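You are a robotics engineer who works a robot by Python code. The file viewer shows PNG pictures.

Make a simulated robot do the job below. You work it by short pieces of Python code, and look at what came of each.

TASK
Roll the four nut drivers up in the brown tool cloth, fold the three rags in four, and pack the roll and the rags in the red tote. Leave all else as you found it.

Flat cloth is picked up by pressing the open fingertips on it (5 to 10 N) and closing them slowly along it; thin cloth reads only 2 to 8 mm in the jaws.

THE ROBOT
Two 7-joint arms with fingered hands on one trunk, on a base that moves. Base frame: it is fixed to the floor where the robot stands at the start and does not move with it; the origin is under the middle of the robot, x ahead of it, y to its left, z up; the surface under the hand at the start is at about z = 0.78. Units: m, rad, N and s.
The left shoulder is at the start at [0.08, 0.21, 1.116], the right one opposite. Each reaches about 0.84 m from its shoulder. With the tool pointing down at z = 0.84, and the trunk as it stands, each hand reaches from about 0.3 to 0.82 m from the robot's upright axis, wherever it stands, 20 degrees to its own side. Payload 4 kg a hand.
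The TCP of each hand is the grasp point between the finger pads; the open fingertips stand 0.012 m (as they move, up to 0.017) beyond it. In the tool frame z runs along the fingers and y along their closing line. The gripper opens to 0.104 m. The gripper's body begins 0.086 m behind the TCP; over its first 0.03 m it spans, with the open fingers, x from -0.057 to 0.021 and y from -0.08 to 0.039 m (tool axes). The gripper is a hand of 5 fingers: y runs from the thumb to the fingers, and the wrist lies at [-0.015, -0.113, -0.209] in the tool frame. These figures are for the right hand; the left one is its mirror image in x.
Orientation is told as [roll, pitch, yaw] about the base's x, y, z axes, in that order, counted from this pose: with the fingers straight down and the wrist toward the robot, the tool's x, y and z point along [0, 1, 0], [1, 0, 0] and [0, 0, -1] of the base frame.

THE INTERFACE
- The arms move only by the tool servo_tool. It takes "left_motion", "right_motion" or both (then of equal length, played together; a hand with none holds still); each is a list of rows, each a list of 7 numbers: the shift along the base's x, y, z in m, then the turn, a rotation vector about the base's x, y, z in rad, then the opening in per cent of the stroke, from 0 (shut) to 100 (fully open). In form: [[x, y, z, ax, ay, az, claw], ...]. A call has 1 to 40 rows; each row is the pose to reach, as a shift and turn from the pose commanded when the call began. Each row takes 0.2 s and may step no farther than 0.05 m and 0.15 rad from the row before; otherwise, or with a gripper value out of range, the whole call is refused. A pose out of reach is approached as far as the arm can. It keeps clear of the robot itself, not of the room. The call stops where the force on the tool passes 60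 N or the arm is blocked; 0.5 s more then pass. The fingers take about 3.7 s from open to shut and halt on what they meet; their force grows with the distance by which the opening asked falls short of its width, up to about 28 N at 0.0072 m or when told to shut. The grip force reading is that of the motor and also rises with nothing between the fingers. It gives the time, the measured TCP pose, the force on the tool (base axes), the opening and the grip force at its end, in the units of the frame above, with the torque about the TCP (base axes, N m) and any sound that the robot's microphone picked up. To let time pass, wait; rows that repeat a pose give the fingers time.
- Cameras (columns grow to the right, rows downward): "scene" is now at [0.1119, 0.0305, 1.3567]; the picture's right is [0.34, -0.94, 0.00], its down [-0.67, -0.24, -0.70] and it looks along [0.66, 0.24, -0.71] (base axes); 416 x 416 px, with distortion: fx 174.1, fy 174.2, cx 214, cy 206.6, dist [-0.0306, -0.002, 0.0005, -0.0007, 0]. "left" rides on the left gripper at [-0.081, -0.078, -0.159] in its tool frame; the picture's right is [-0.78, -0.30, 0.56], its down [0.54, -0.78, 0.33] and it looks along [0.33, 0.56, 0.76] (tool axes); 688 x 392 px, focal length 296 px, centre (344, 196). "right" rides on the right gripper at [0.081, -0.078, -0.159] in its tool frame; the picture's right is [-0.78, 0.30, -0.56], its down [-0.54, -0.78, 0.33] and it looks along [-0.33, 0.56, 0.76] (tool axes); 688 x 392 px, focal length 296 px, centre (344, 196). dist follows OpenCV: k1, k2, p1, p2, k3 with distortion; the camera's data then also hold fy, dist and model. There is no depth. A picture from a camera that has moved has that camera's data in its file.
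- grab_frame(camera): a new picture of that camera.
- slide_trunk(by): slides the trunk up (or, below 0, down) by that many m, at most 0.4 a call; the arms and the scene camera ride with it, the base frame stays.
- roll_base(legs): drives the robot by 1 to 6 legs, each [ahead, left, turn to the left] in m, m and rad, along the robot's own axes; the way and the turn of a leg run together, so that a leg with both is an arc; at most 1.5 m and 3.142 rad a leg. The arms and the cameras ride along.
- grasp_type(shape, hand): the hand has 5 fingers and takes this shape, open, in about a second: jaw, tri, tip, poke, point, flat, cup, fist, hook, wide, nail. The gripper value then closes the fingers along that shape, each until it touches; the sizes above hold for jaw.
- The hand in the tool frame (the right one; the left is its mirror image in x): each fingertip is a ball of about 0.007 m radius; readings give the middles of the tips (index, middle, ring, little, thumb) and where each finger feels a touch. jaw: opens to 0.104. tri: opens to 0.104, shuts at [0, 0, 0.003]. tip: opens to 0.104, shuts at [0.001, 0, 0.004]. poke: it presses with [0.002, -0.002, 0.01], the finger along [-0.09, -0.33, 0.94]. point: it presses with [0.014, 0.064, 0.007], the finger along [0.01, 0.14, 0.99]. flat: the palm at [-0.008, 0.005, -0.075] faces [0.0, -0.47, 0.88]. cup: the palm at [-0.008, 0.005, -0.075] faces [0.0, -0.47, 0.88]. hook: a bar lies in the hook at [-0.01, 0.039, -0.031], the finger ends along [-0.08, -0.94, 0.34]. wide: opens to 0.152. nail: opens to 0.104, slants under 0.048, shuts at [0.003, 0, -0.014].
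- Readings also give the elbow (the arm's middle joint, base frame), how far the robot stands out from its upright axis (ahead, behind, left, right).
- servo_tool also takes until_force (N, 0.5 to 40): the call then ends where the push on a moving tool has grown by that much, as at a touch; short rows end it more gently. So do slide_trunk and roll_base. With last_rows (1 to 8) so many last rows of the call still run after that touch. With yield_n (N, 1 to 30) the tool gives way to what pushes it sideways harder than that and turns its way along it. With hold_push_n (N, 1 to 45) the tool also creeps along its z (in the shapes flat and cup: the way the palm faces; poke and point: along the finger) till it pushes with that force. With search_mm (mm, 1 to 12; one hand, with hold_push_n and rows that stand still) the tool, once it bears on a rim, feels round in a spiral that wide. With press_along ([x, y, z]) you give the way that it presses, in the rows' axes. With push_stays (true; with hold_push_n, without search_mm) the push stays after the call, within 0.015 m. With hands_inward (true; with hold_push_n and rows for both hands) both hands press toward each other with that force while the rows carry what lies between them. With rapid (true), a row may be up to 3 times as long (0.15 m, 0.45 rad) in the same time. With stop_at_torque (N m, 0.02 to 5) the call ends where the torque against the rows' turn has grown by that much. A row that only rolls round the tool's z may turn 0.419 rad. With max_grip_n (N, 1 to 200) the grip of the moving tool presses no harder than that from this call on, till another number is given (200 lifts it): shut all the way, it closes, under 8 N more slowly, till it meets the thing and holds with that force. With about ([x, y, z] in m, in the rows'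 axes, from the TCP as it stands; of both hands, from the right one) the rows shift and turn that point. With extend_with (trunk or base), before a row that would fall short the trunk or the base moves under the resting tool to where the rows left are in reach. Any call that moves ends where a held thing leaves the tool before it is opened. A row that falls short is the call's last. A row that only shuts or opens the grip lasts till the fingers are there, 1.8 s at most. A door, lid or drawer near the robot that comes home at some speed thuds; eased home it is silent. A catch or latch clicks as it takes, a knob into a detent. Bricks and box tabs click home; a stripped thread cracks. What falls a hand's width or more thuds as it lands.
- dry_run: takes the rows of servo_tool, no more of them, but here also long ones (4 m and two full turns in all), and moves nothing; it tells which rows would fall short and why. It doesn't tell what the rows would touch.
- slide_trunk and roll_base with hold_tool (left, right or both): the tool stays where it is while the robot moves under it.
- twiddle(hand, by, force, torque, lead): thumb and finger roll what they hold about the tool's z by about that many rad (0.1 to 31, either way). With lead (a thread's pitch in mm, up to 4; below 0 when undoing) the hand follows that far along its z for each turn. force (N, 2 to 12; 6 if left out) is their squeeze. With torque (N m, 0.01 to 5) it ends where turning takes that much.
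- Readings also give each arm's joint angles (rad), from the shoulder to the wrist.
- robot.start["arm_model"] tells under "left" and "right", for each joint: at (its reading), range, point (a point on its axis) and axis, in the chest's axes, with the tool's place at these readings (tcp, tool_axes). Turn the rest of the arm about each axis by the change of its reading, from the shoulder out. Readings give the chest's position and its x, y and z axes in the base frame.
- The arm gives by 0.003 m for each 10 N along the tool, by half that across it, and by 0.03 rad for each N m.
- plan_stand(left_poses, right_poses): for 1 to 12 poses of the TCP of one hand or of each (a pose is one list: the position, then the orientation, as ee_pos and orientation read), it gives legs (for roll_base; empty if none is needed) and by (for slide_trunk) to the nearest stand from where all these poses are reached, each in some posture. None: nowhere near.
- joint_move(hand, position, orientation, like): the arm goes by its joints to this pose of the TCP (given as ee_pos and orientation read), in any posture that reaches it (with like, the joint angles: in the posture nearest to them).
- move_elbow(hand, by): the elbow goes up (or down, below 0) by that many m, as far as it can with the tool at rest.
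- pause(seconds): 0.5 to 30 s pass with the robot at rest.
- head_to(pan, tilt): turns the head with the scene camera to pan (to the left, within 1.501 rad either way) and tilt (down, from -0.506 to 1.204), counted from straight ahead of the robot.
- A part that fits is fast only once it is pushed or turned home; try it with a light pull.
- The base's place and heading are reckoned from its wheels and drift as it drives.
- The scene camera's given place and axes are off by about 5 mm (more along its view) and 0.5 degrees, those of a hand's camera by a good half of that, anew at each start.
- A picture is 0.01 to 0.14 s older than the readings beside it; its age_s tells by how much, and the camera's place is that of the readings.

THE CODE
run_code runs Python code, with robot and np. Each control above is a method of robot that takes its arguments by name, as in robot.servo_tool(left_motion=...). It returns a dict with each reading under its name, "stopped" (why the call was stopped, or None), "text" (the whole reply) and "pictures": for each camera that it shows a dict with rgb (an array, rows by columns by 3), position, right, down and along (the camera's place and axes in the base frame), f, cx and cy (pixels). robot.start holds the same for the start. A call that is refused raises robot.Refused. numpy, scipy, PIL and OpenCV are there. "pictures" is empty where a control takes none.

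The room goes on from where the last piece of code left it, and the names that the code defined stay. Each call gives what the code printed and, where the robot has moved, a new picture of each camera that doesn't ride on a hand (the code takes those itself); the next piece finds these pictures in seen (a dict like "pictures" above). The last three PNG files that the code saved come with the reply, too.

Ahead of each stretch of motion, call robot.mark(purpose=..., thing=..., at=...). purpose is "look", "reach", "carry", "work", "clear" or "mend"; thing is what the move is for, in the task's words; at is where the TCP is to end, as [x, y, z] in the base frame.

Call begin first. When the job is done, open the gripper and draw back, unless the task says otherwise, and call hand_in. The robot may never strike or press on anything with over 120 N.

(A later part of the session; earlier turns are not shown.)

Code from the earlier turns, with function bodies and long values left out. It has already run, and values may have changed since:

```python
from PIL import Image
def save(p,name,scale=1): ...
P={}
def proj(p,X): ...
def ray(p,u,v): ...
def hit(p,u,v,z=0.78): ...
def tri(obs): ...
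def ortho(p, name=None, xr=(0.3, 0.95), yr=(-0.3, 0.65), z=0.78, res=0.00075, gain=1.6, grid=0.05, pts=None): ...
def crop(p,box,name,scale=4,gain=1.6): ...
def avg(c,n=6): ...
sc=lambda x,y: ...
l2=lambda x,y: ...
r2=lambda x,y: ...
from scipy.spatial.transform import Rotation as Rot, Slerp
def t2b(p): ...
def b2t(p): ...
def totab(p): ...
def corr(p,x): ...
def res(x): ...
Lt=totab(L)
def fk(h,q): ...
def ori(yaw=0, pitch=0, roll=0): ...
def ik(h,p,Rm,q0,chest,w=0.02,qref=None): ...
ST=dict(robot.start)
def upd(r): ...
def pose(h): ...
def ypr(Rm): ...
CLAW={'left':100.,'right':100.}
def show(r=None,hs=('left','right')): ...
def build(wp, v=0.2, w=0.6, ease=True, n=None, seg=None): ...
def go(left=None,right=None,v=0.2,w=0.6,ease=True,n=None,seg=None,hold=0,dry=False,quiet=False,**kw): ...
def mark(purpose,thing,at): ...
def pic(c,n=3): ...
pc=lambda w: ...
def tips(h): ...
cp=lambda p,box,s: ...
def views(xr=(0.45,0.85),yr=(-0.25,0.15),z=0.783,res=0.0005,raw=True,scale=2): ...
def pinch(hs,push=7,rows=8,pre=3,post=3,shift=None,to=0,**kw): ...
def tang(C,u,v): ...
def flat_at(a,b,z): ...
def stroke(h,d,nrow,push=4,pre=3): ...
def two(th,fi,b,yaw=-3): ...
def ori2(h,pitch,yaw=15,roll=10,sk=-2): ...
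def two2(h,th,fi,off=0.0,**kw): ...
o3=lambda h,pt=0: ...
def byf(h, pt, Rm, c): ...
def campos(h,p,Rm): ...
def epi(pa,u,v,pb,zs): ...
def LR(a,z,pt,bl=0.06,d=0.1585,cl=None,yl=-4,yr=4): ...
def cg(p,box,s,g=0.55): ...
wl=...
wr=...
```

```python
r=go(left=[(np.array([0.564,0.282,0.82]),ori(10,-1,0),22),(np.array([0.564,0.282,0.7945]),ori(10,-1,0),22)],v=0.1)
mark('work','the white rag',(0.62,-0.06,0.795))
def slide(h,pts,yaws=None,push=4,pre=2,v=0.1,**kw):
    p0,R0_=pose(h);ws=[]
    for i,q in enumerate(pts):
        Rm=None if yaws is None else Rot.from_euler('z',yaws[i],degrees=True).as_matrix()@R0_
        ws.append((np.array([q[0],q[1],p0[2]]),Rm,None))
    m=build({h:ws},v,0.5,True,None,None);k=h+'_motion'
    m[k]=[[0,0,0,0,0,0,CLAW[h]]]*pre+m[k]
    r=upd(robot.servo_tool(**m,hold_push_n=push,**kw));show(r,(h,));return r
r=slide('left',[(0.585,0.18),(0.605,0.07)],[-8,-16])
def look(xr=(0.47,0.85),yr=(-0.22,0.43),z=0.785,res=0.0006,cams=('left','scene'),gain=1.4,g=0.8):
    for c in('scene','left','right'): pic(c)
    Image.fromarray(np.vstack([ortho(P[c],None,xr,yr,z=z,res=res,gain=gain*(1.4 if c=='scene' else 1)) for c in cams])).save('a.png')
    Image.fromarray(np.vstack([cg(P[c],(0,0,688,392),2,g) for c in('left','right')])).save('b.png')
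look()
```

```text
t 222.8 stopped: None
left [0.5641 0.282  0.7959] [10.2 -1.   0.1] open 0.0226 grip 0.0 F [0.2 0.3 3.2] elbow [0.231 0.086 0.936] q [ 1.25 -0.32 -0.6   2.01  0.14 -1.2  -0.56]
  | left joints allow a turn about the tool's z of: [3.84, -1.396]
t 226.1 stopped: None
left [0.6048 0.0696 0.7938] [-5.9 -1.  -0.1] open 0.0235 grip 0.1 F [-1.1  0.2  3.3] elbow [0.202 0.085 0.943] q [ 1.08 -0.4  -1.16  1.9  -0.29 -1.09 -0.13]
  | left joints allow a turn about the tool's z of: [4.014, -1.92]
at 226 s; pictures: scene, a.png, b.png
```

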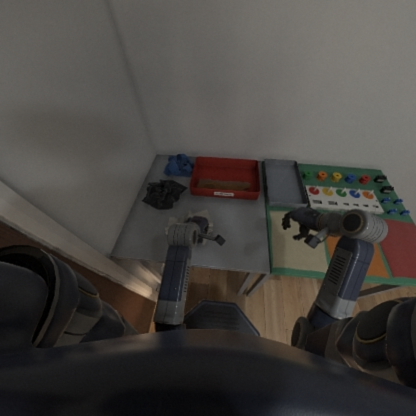

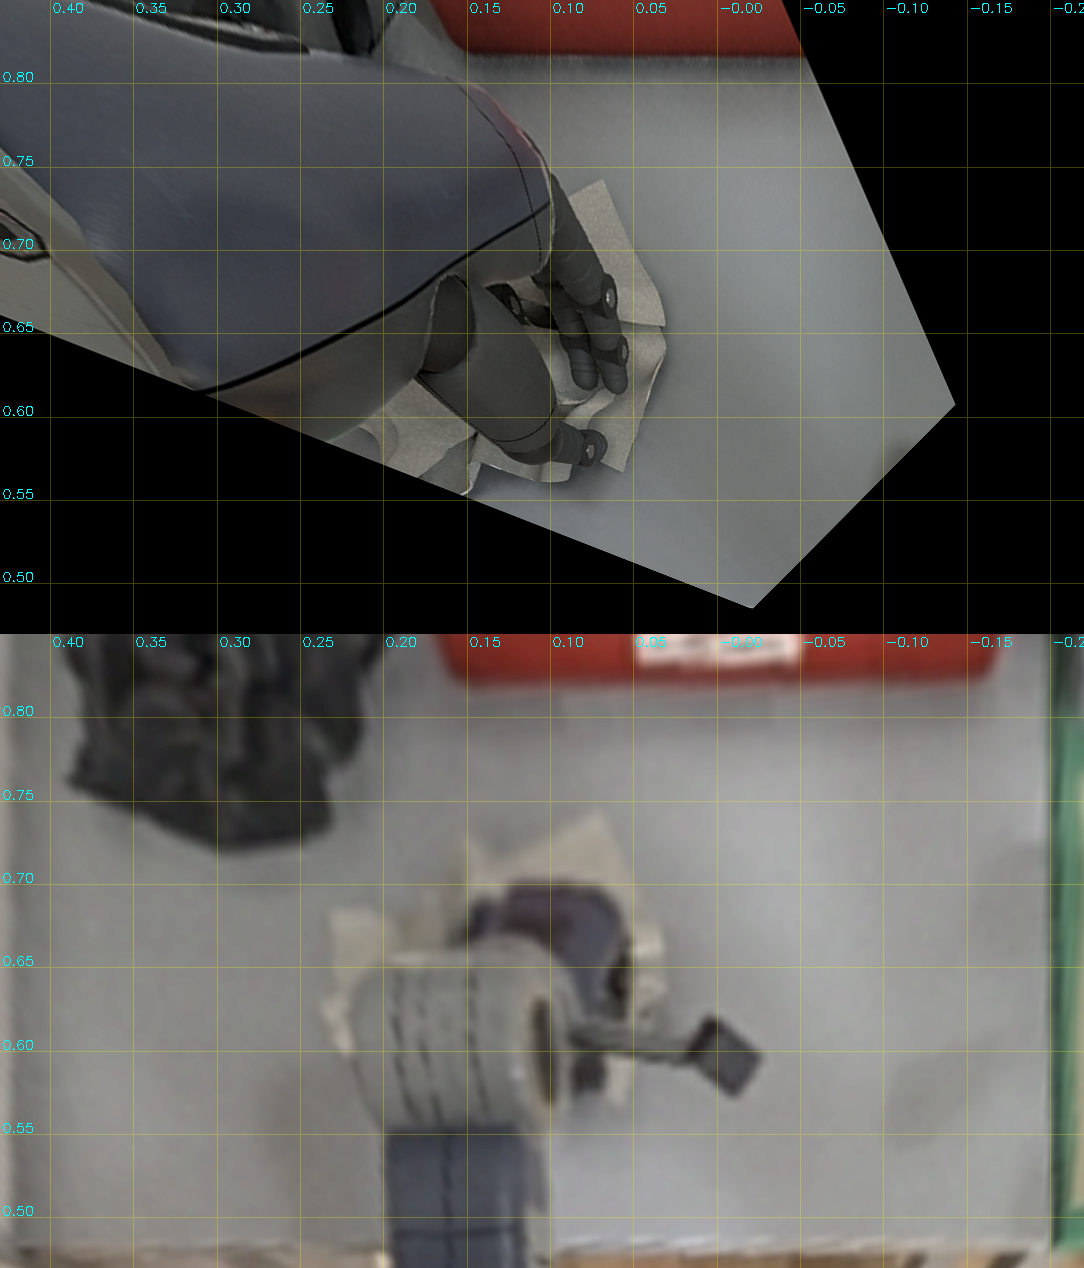

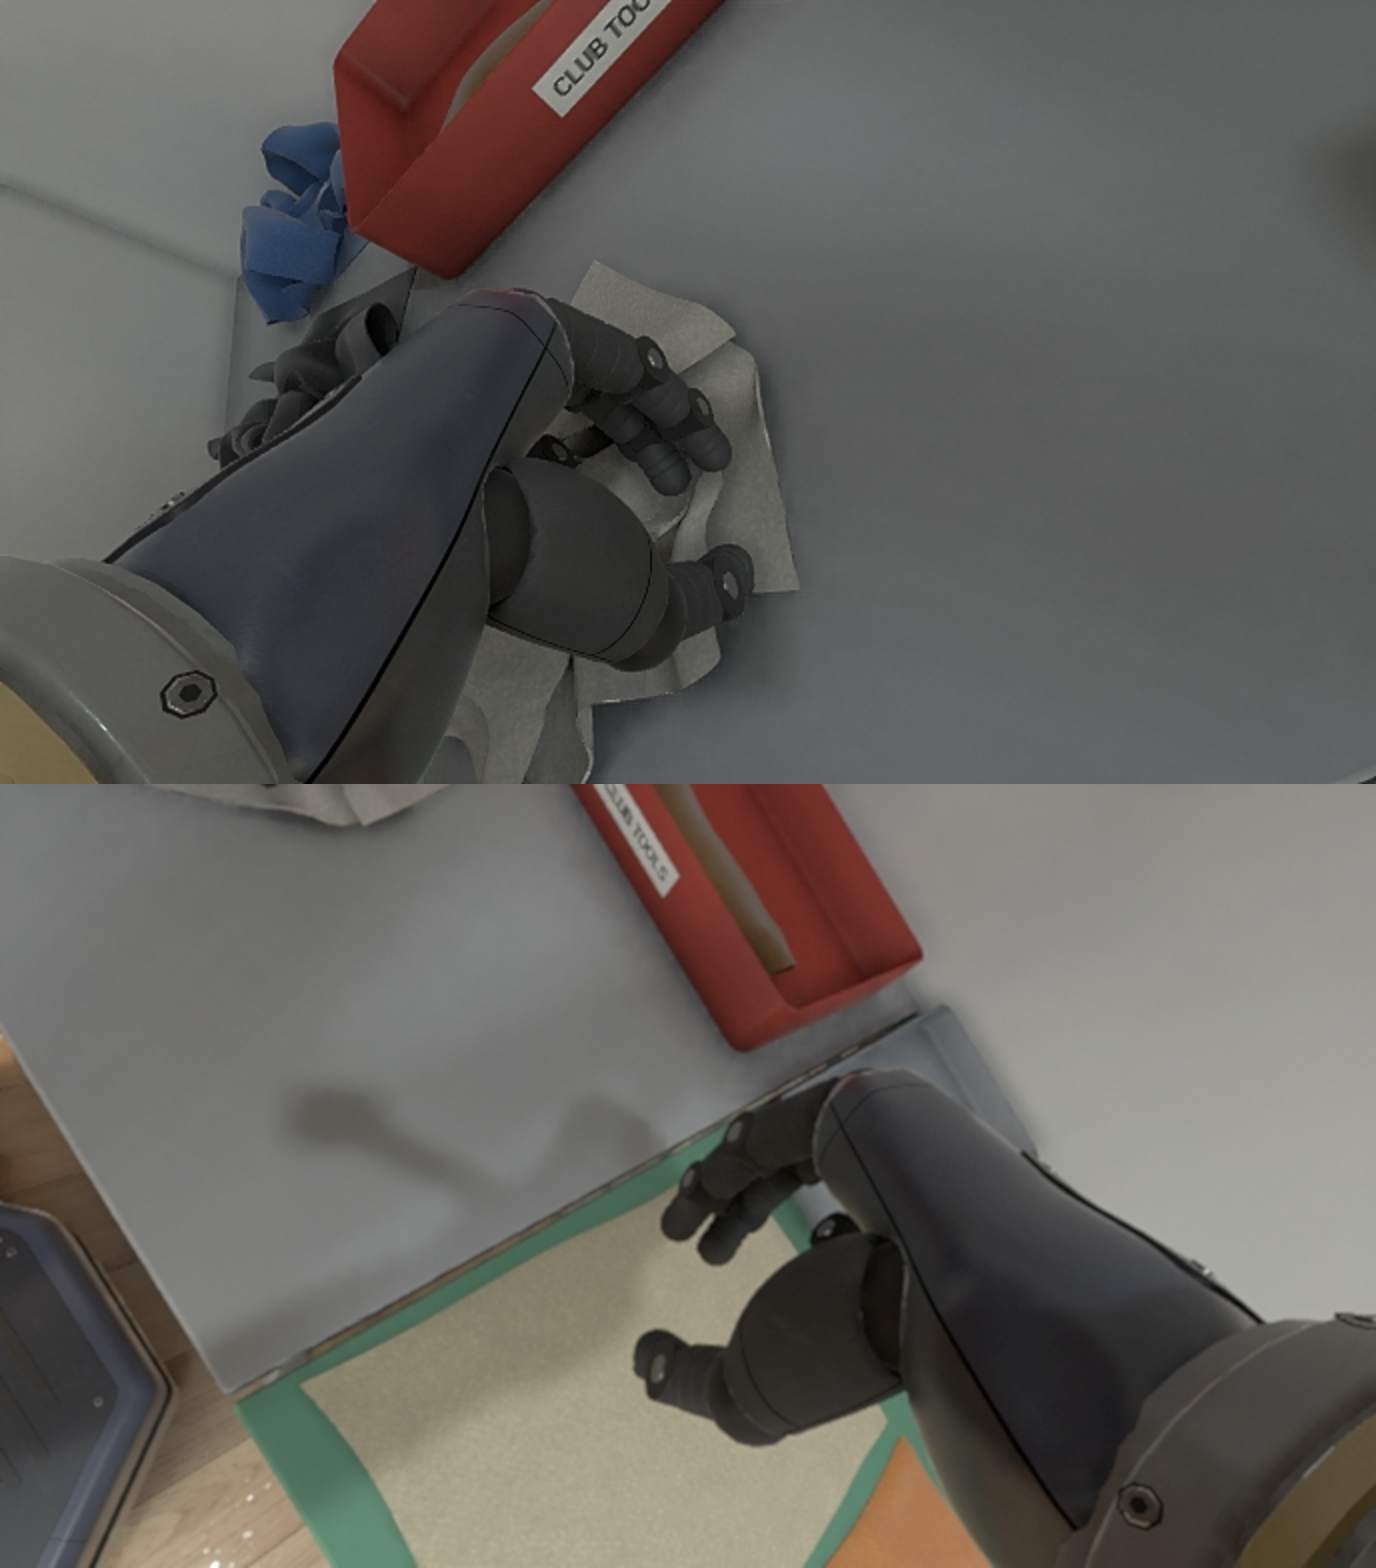

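```python
mark('reach','the white rag',(0.56,0.2,0.795))
pl,Rl=pose('left')
wl=[(pl+[0,0.004,0.035],None,22),(np.array([0.585,0.16,0.86]),ori(-18,0,0),24),(np.array([0.565,0.225,0.865]),ori(-28,0,0),24)]
wr=[(np.array([0.60,-0.22,0.90]),ori(31,0,0),27),(np.array([0.595,-0.09,0.885]),ori(33,0,0),25),(np.array([0.585,0.02,0.865]),ori(35,0,0),24)]
r=go(left=wl,right=wr,v=0.16)
look(xr=(0.47,0.78),yr=(-0.05,0.33),res=0.0006,cams=('left','right','scene'))
```

```text
t 228.7 stopped: None
left [0.5651 0.2258 0.8639] [-27.9   0.1   0.1] open 0.0246 grip 0.0 F [-0.3 -1.2  0.2] elbow [0.253 0.153 0.918] q [ 1.32 -0.08 -0.79  2.11  0.49 -1.67 -0.89]
right [0.5856 0.0202 0.8657] [34.5 -0.2 -0. ] open 0.0261 grip 0.0 F [ 0.6  0.3 -0.3] elbow [ 0.339 -0.259  0.923] q [ 0.16  0.26 -0.95  1.9   0.06 -1.42  0.25]
  | left joints allow a turn about the tool's z of: [3.491, -2.269]
  | right joints allow a turn about the tool's z of: [1.222, -3.665]
at 229 s; pictures: scene, a.png, b.png
```

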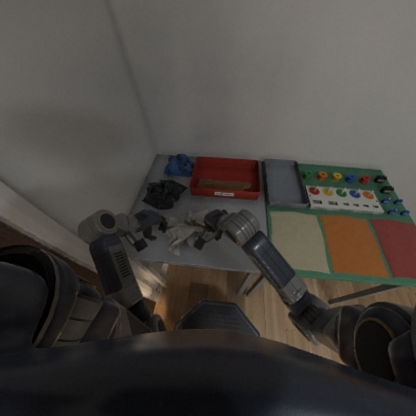

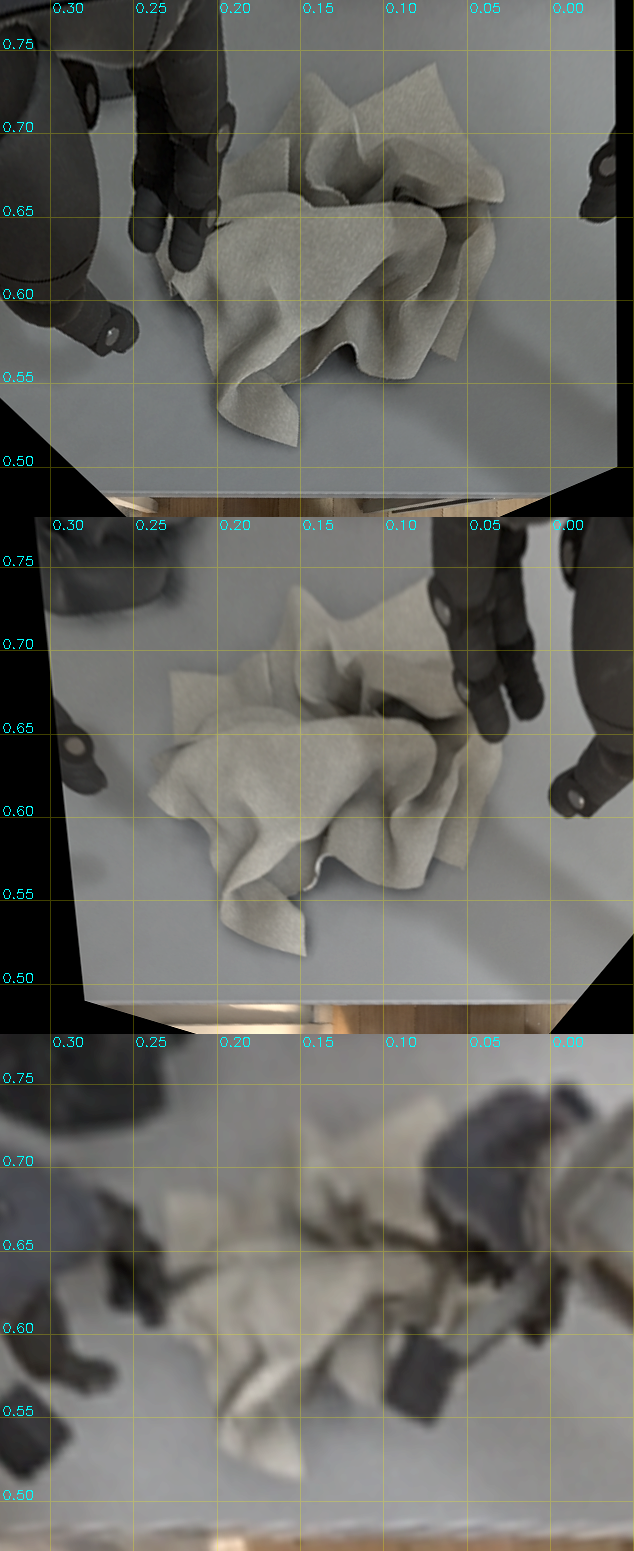

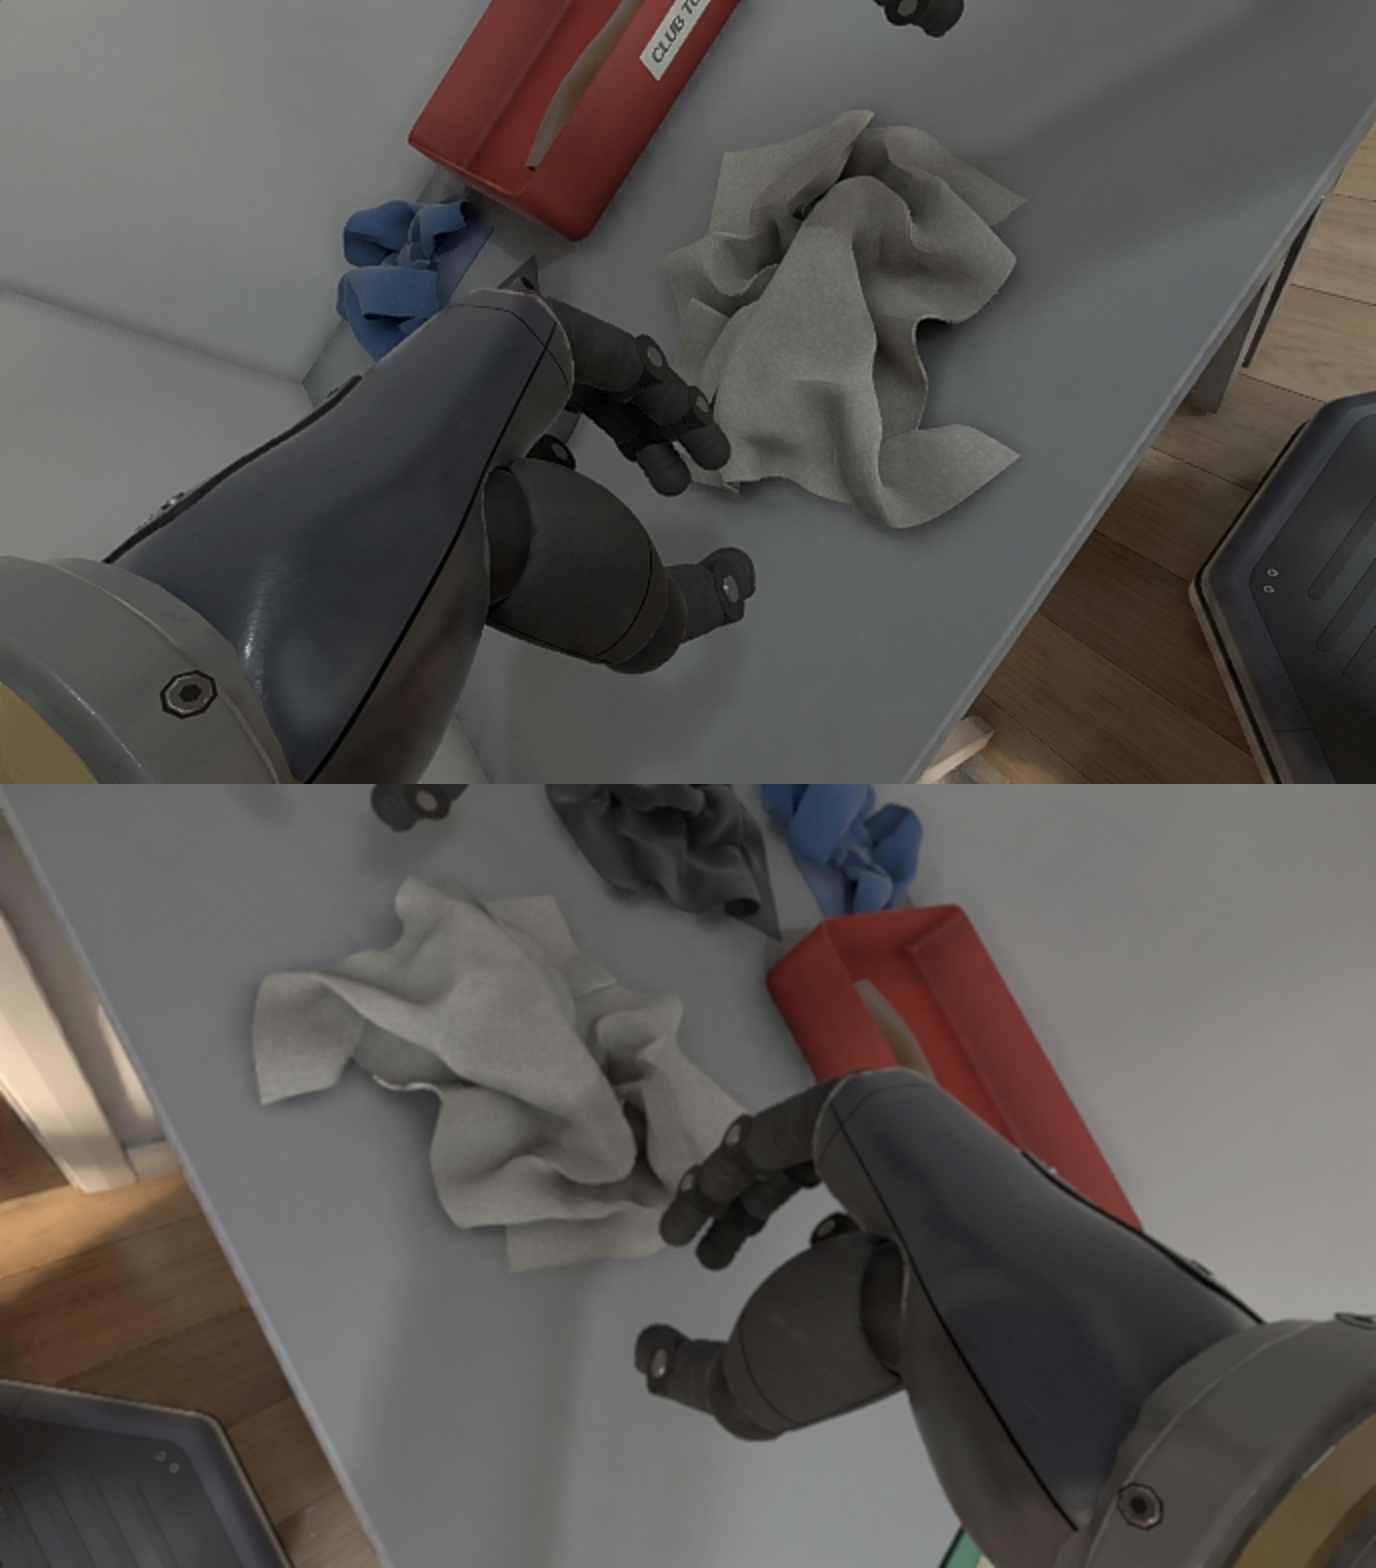

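```python
mark('reach','the white rag',(0.671,0.201,0.795))
wl=[(np.array([0.635,0.21,0.862]),ori(-52,0,0),24),(np.array([0.672,0.203,0.835]),ori(-70,-1,0),24)]
wr=[(np.array([0.665,0.055,0.862]),ori(55,0,0),24),(np.array([0.712,0.077,0.835]),ori(69,-1,0),24)]
r=go(left=wl,right=wr,v=0.16,dry=True)
ch=b2t(ST['chest position'])
q,e,er,pts=ik('left',wl[1][0],wl[1][1],np.array(ST['left_joint angles']),ch);print(q.round(2),e,er,pts.round(3))
```

```text
8 rows; every row is in reach
left fingertips at the last pose, as now bent (base frame): [[0.614, 0.322, 0.83], [0.63, 0.332, 0.83], [0.63, 0.362, 0.89], [0.639, 0.368, 0.896], [0.601, 0.361, 0.832]]
right fingertips at the last pose, as now bent (base frame): [[0.673, 0.25, 0.83], [0.69, 0.248, 0.831], [0.702, 0.22, 0.89], [0.713, 0.216, 0.897], [0.675, 0.208, 0.832]]
[ 0.82  0.54 -0.74  1.43  0.97 -1.62 -1.19] 2.791970970527194e-05 0.0001810508551267975 [[0.276 0.186 1.286]
 [0.276 0.186 1.216]
 [0.308 0.22  1.139]
 [0.363 0.299 0.952]
 [0.452 0.298 0.994]
 [0.648 0.311 1.046]
 [0.663 0.273 0.99 ]]
at 229 s; pictures: scene
```

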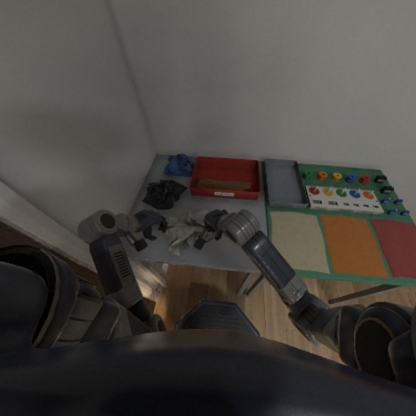

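```python
r=go(left=wl,right=wr,v=0.16)
def marks(hs=('left','right')):
    return [t for h in hs for t in tips(h)[[0,1,4]]]
def look(xr=(0.47,0.85),yr=(-0.22,0.43),z=0.785,res=0.0006,cams=('left','right','scene'),gain=1.4,g=0.8,pts=None,stack=np.hstack,raw=True):
    for c in('scene','left','right'): pic(c)
    Image.fromarray(stack([ortho(P[c],None,xr,yr,z=z,res=res,gain=gain*(1.4 if c=='scene' else 1),pts=pts) for c in cams])).save('a.png')
    if raw: Image.fromarray(np.vstack([cg(P[c],(0,0,688,392),2,g) for c in('left','right')])).save('b.png')
look(xr=(0.58,0.78),yr=(0.0,0.28),res=0.0004,cams=('left','right'),pts=marks())
```

```text
t 230.9 stopped: None
left [0.6719 0.2032 0.8348] [-69.7  -1.5  -0.2] open 0.0246 grip 0.1 F [-1.3 -0.7  0.3] elbow [0.359 0.322 0.96 ] q [ 0.92  0.59 -0.91  1.44  1.04 -1.56 -1.14]
right [0.712  0.0772 0.8349] [69.1 -1.   0.1] open 0.0261 grip 0.1 F [-0.6  0.6  0.4] elbow [ 0.478 -0.243  0.992] q [-0.02  0.78 -0.83  1.14  0.83 -1.13 -0.49]
  | left joints allow a turn about the tool's z of: [2.269, -2.618]
  | right joints allow a turn about the tool's z of: [2.443, -1.047]
at 231 s; pictures: scene, a.png, b.png
```

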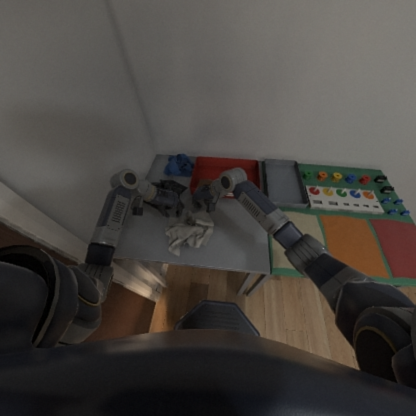

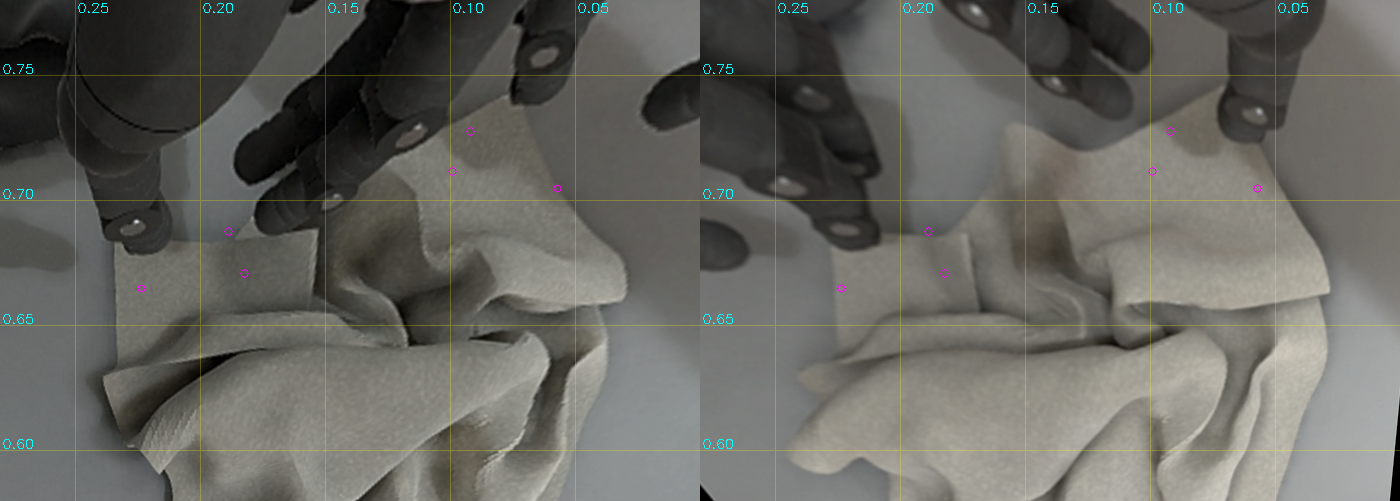

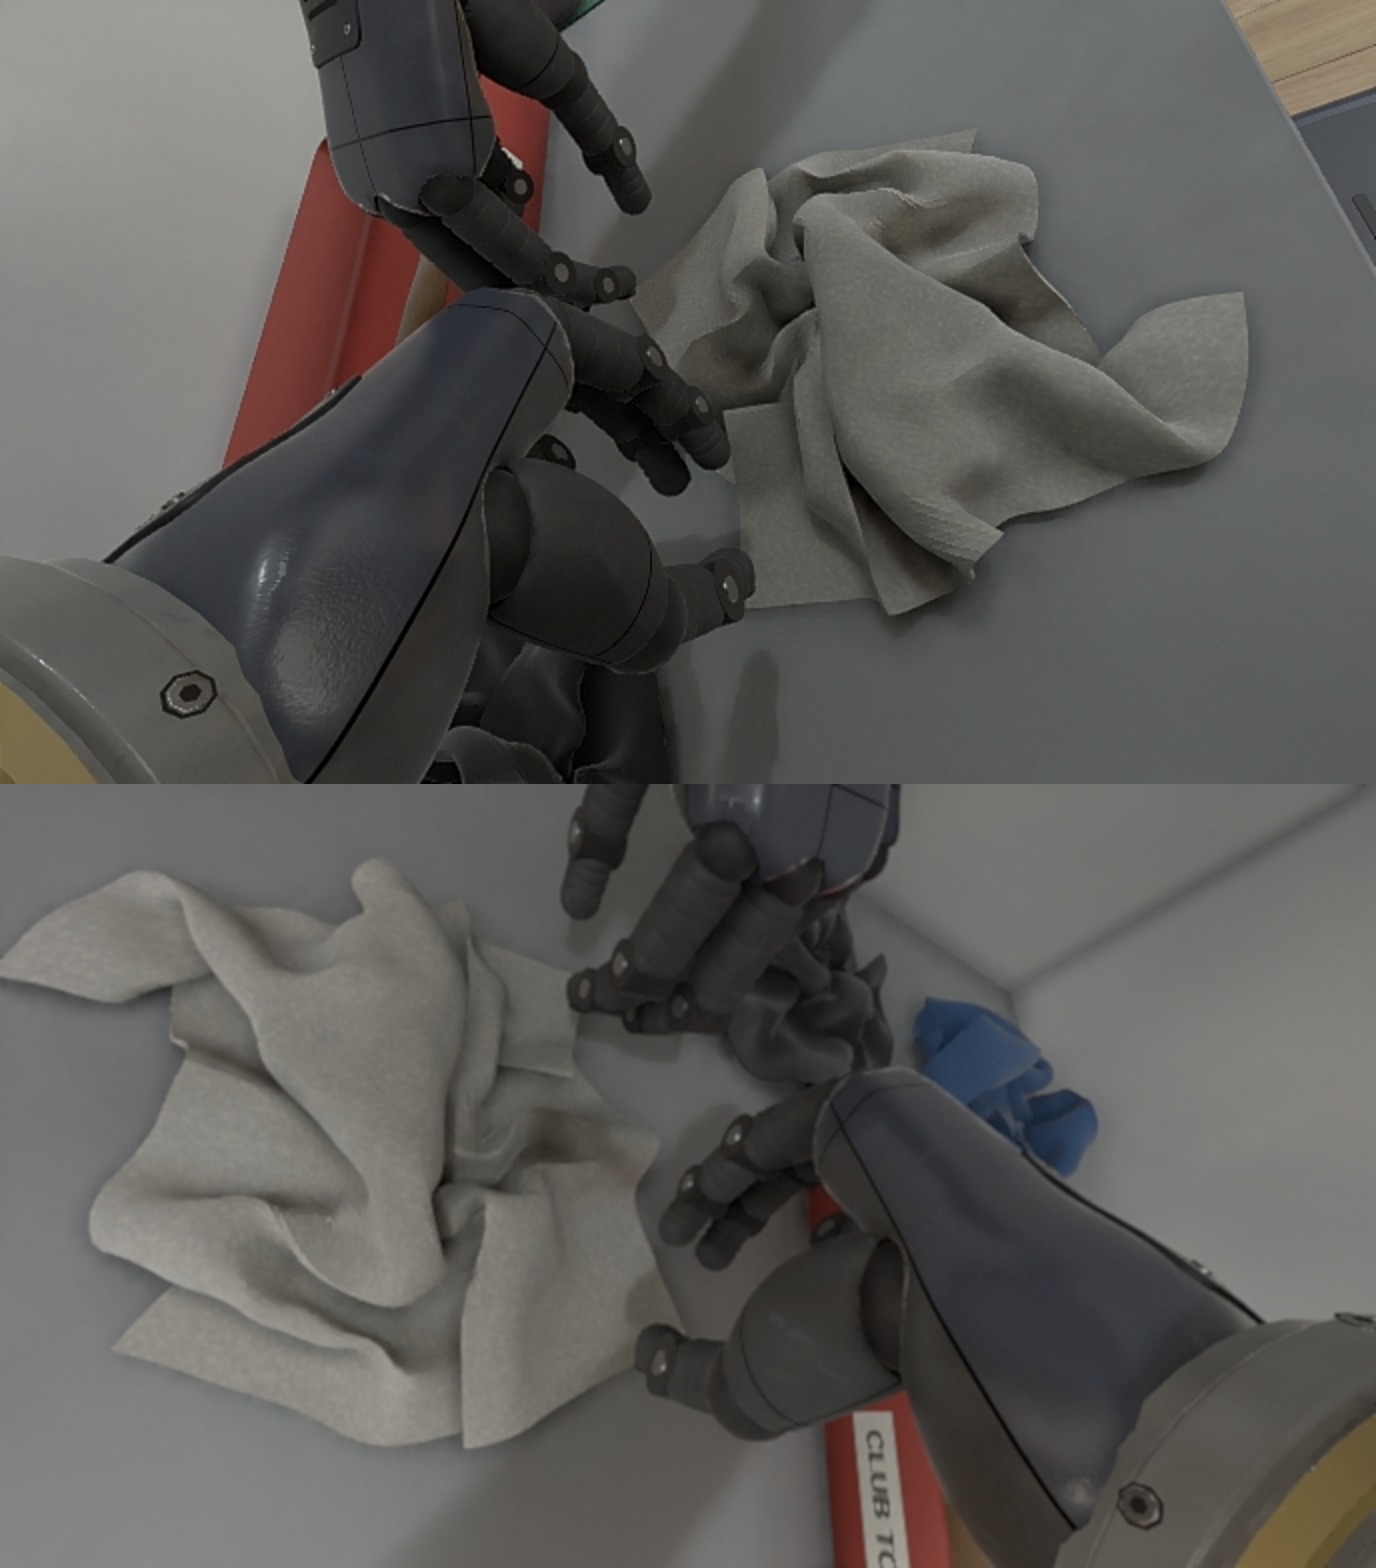

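```python
r=go(left=[(np.array([0.670,0.208,0.812]),ori(-76,-1,0),19),(np.array([0.670,0.208,0.7945]),ori(-76,-1,0),19)],
     right=[(np.array([0.711,0.080,0.812]),ori(69,-1,0),21),(np.array([0.711,0.080,0.7945]),ori(69,-1,0),21)],v=0.08)
r=pinch(('left','right'),push=7,rows=7,pre=2,post=3,max_grip_n=15)
look(xr=(0.58,0.78),yr=(0.0,0.28),res=0.0004,cams=('left','right'))
```

```text
t 232.6 stopped: None
left [0.6703 0.208  0.7943] [-76.3  -0.8   0. ] open 0.0191 grip 0.1 F [-0.5 -0.8  0.8] elbow [0.36  0.319 0.958] q [ 0.91  0.58 -0.92  1.3   1.07 -1.53 -1.34]
right [0.7106 0.0804 0.7943] [69.1 -1.   0. ] open 0.0238 grip 0.0 F [0.3 1.5 2.5] elbow [ 0.469 -0.238  0.984] q [-0.05  0.73 -0.83  1.05  0.83 -1.03 -0.55]
  | left joints allow a turn about the tool's z of: [2.094, -2.967]
  | right joints allow a turn about the tool's z of: [2.269, -0.873]
t 235.6 stopped: stopped in row 7 (right hand): the held thing left the tool; the commanded pose is now the measured one
left [0.6703 0.2075 0.7909] [-76.3  -0.8   0. ] open 0.0078 grip 15.5 F [-0.7 -0.3  3. ] elbow [0.359 0.318 0.958] q [ 0.9   0.58 -0.92  1.3   1.07 -1.52 -1.35]
right [0.7118 0.0802 0.7915] [69.  -0.7  0.1] open 0.0064 grip 14.7 F [0.9 1.6 1.1] elbow [ 0.468 -0.238  0.983] q [-0.05  0.73 -0.82  1.04  0.83 -1.02 -0.56]
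  | left_mean force: [0.51, -0.46, 5.46]
  | right_mean force: [0.15, 1.5, 5.27]
  | left joints allow a turn about the tool's z of: [2.094, -2.967]
  | right joints allow a turn about the tool's z of: [2.269, -0.873]
  | stopped in row 7 (right hand): the held thing left the tool; the commanded pose is now the measured one
at 236 s; pictures: scene, a.png, b.png
```

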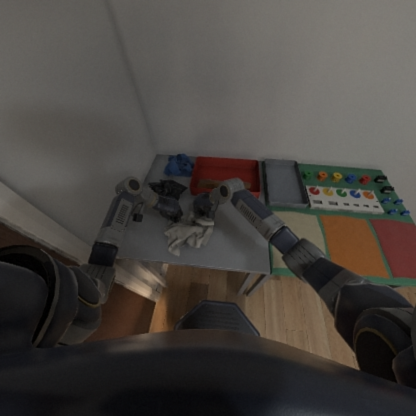

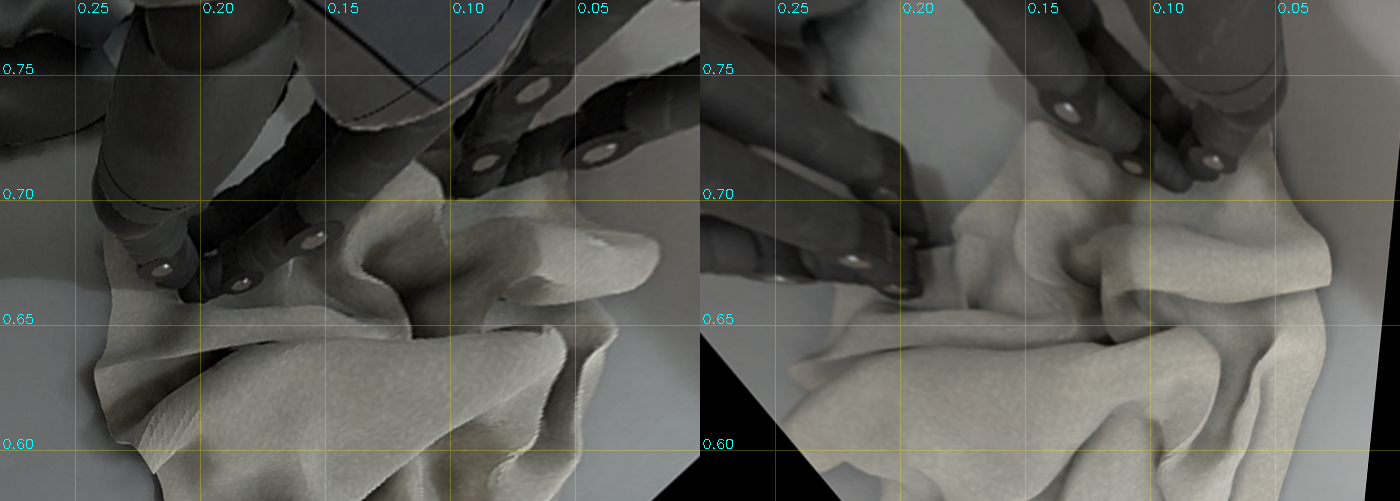

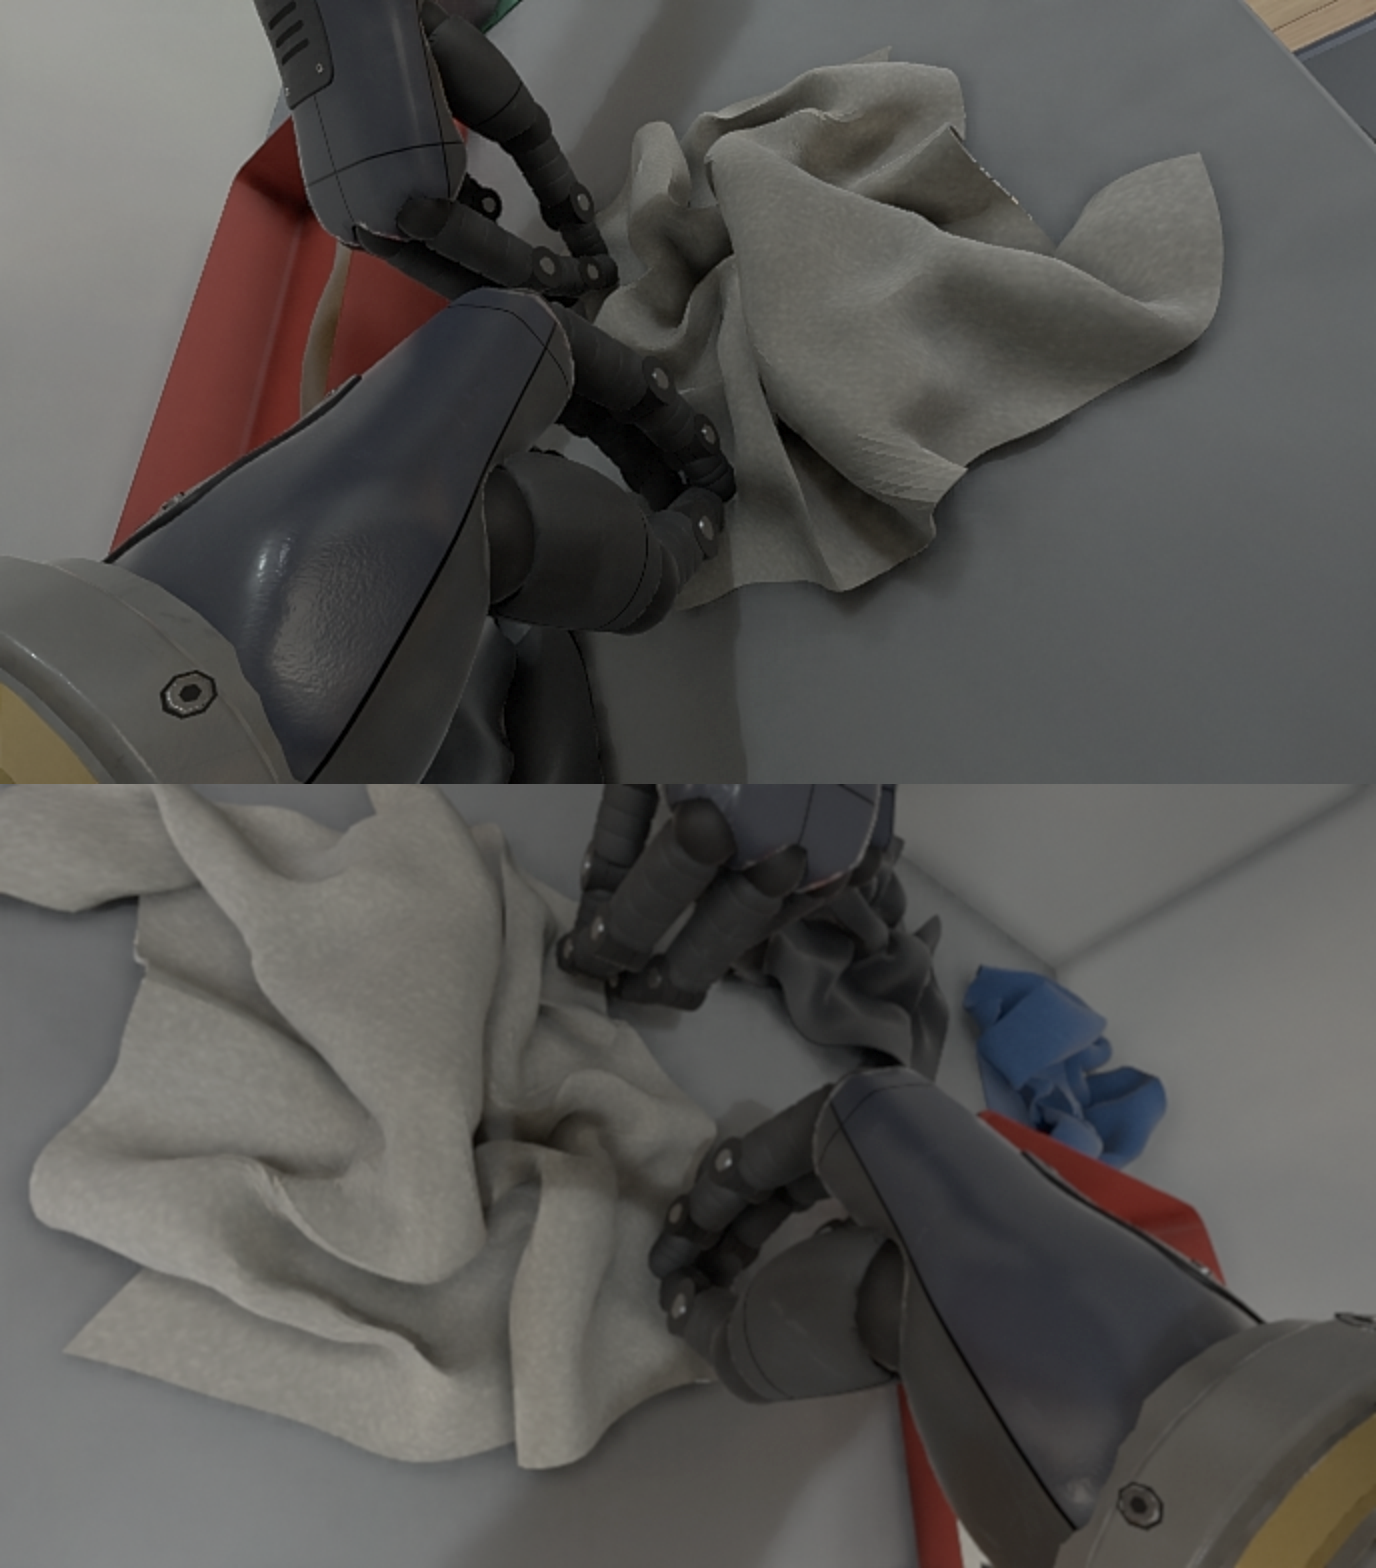

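```python
print(ST['left_fingertips'],ST['right_fingertips']);print(tips('left'));print(tips('right'))
pic('left',6);pic('right',6)
A_=np.hstack([cg(P['left'],(300,190,400,310),6,0.55),cg(P['right'],(270,30,370,150),6,0.55)])
B_=np.hstack([cg(P['left'],(250,70,350,190),6,0.55),cg(P['right'],(290,200,390,320),6,0.55)])
Image.fromarray(np.vstack([A_,B_])).save('a.png')
```

```text
[[-0.0072, 0.0074, 0.0014], [0.0107, 0.0072, 0.0014], [0.0257, -0.0055, -0.0637], [0.038, -0.0074, -0.069], [0.0001, 0.0001, -0.0011]] [[0.0082, 0.0076, 0.0036], [-0.0084, 0.0046, 0.0016], [-0.0246, -0.0068, -0.0592], [-0.0367, -0.0075, -0.0634], [0.0016, -0.0016, -0.0009]]
[[0.6651 0.1987 0.7894]
 [0.6824 0.2031 0.7894]
 [0.6942 0.2181 0.8547]
 [0.7057 0.2228 0.86  ]
 [0.6704 0.2074 0.792 ]]
[[0.7069 0.0902 0.7878]
 [0.7213 0.0815 0.7898]
 [0.7327 0.0657 0.8507]
 [0.7438 0.0608 0.8549]
 [0.7098 0.0793 0.7924]]
at 236 s; pictures: a.png
```

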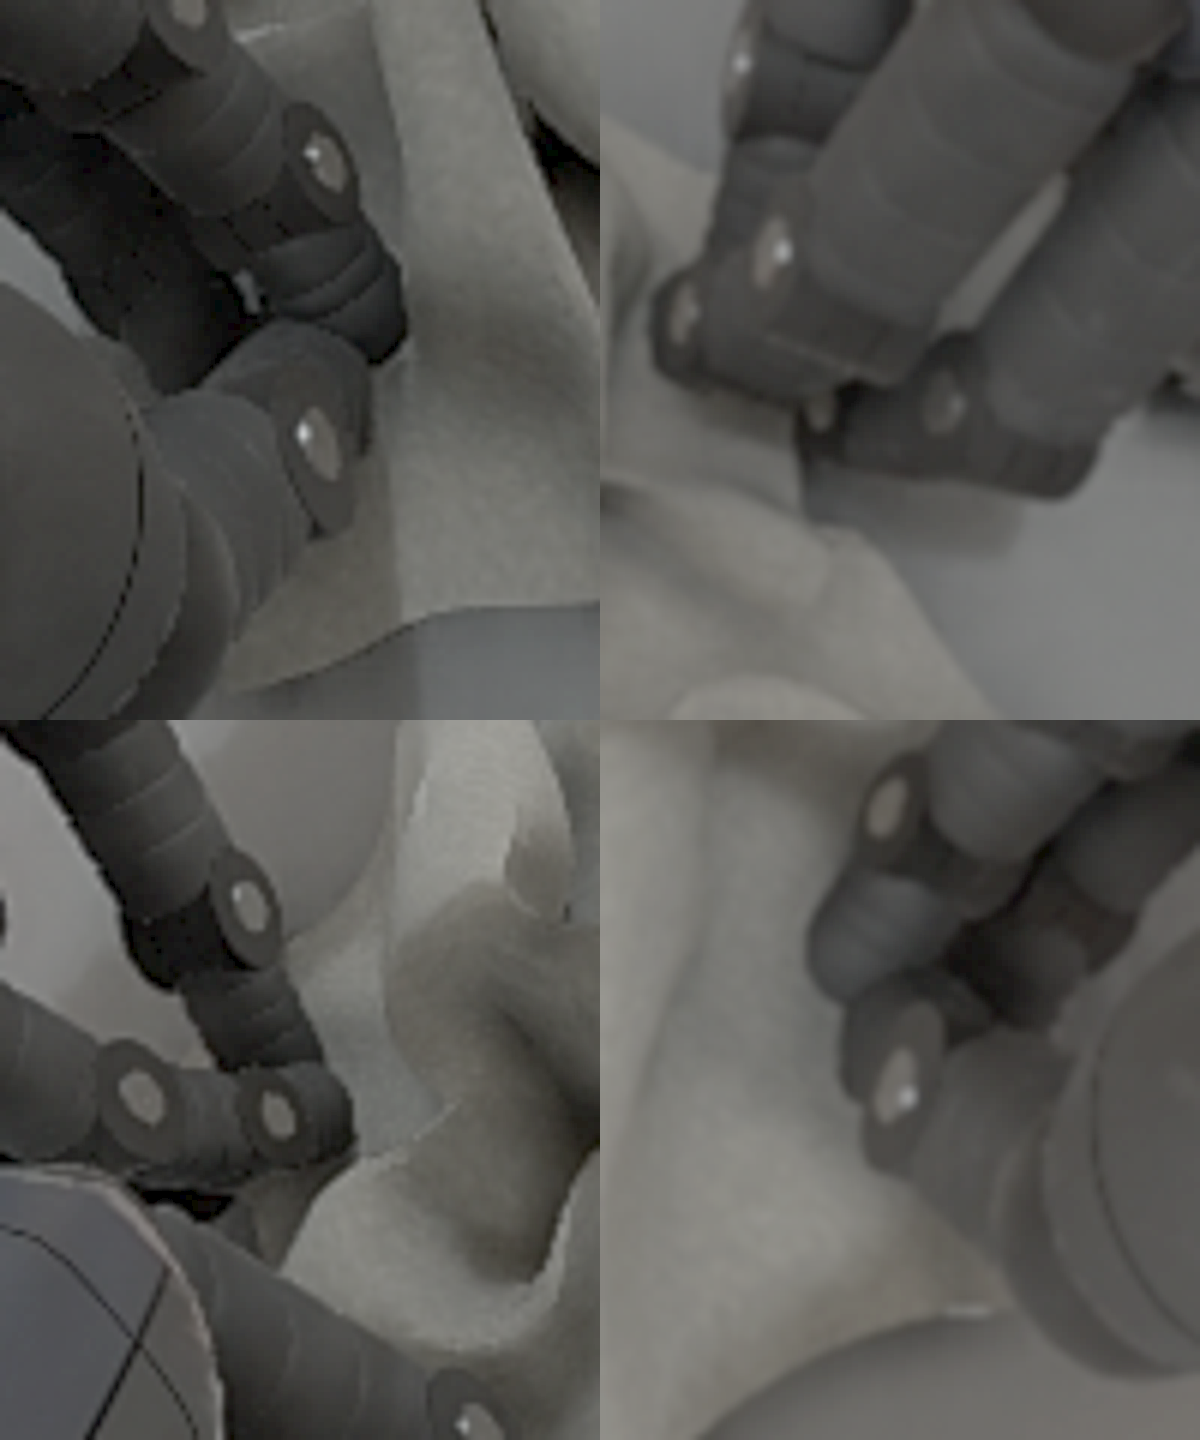

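```python
mark('work','the white rag',(0.735,0.14,0.792))
def slide2(paths,yaws=None,claws=None,push=4,pre=2,v=0.1,post=0,**kw):
    W={}
    for h,pts in paths.items():
        p0,R0_=pose(h);ws=[]
        for i,q in enumerate(pts):
            Rm=None if yaws is None else Rot.from_euler('z',yaws[h][i],degrees=True).as_matrix()@R0_
            ws.append((np.array([q[0],q[1],p0[2]]),Rm,None if claws is None else claws[h][i]))
        W[h]=ws
    m=build(W,v,0.5,True,None,None)
    for h in paths:
        k=h+'_motion';m[k]=[[0,0,0,0,0,0,CLAW[h]]]*pre+m[k]+[m[k][-1]]*post
    r=upd(robot.servo_tool(**m,hold_push_n=push,**kw))
    for h in paths: CLAW[h]=m[h+'_motion'][-1][6]
    show(r,tuple(paths));return r
CLAW['left']=CLAW['right']=4
r=slide2({'left':[(0.69,0.195),(0.73,0.15)],'right':[(0.72,0.01),(0.735,-0.06)]},yaws={'left':[-3,-6],'right':[3,6]},push=5,v=0.07)
look(xr=(0.5,0.80),yr=(-0.15,0.28),res=0.0006,cams=('left','right','scene'),stack=np.vstack)
```

```text
t 237.0 stopped: stopped in row 2 (left hand): the held thing left the tool; the commanded pose is now the measured one
left [0.6699 0.2079 0.7926] [-76.2  -0.7   0. ] open 0.0032 grip 0.1 F [-0.6  0.   3.5] elbow [0.359 0.318 0.958] q [ 0.9   0.58 -0.92  1.3   1.07 -1.52 -1.35]
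right [0.7116 0.0803 0.7927] [69.  -0.7  0.1] open 0.0049 grip 0.1 F [0.7 1.6 3.8] elbow [ 0.469 -0.238  0.983] q [-0.05  0.73 -0.82  1.04  0.83 -1.02 -0.56]
  | left joints allow a turn about the tool's z of: [2.094, -2.967]
  | right joints allow a turn about the tool's z of: [2.269, -0.873]
  | stopped in row 2 (left hand): the held thing left the tool; the commanded pose is now the measured one
at 237 s; pictures: scene, a.png, b.png
```

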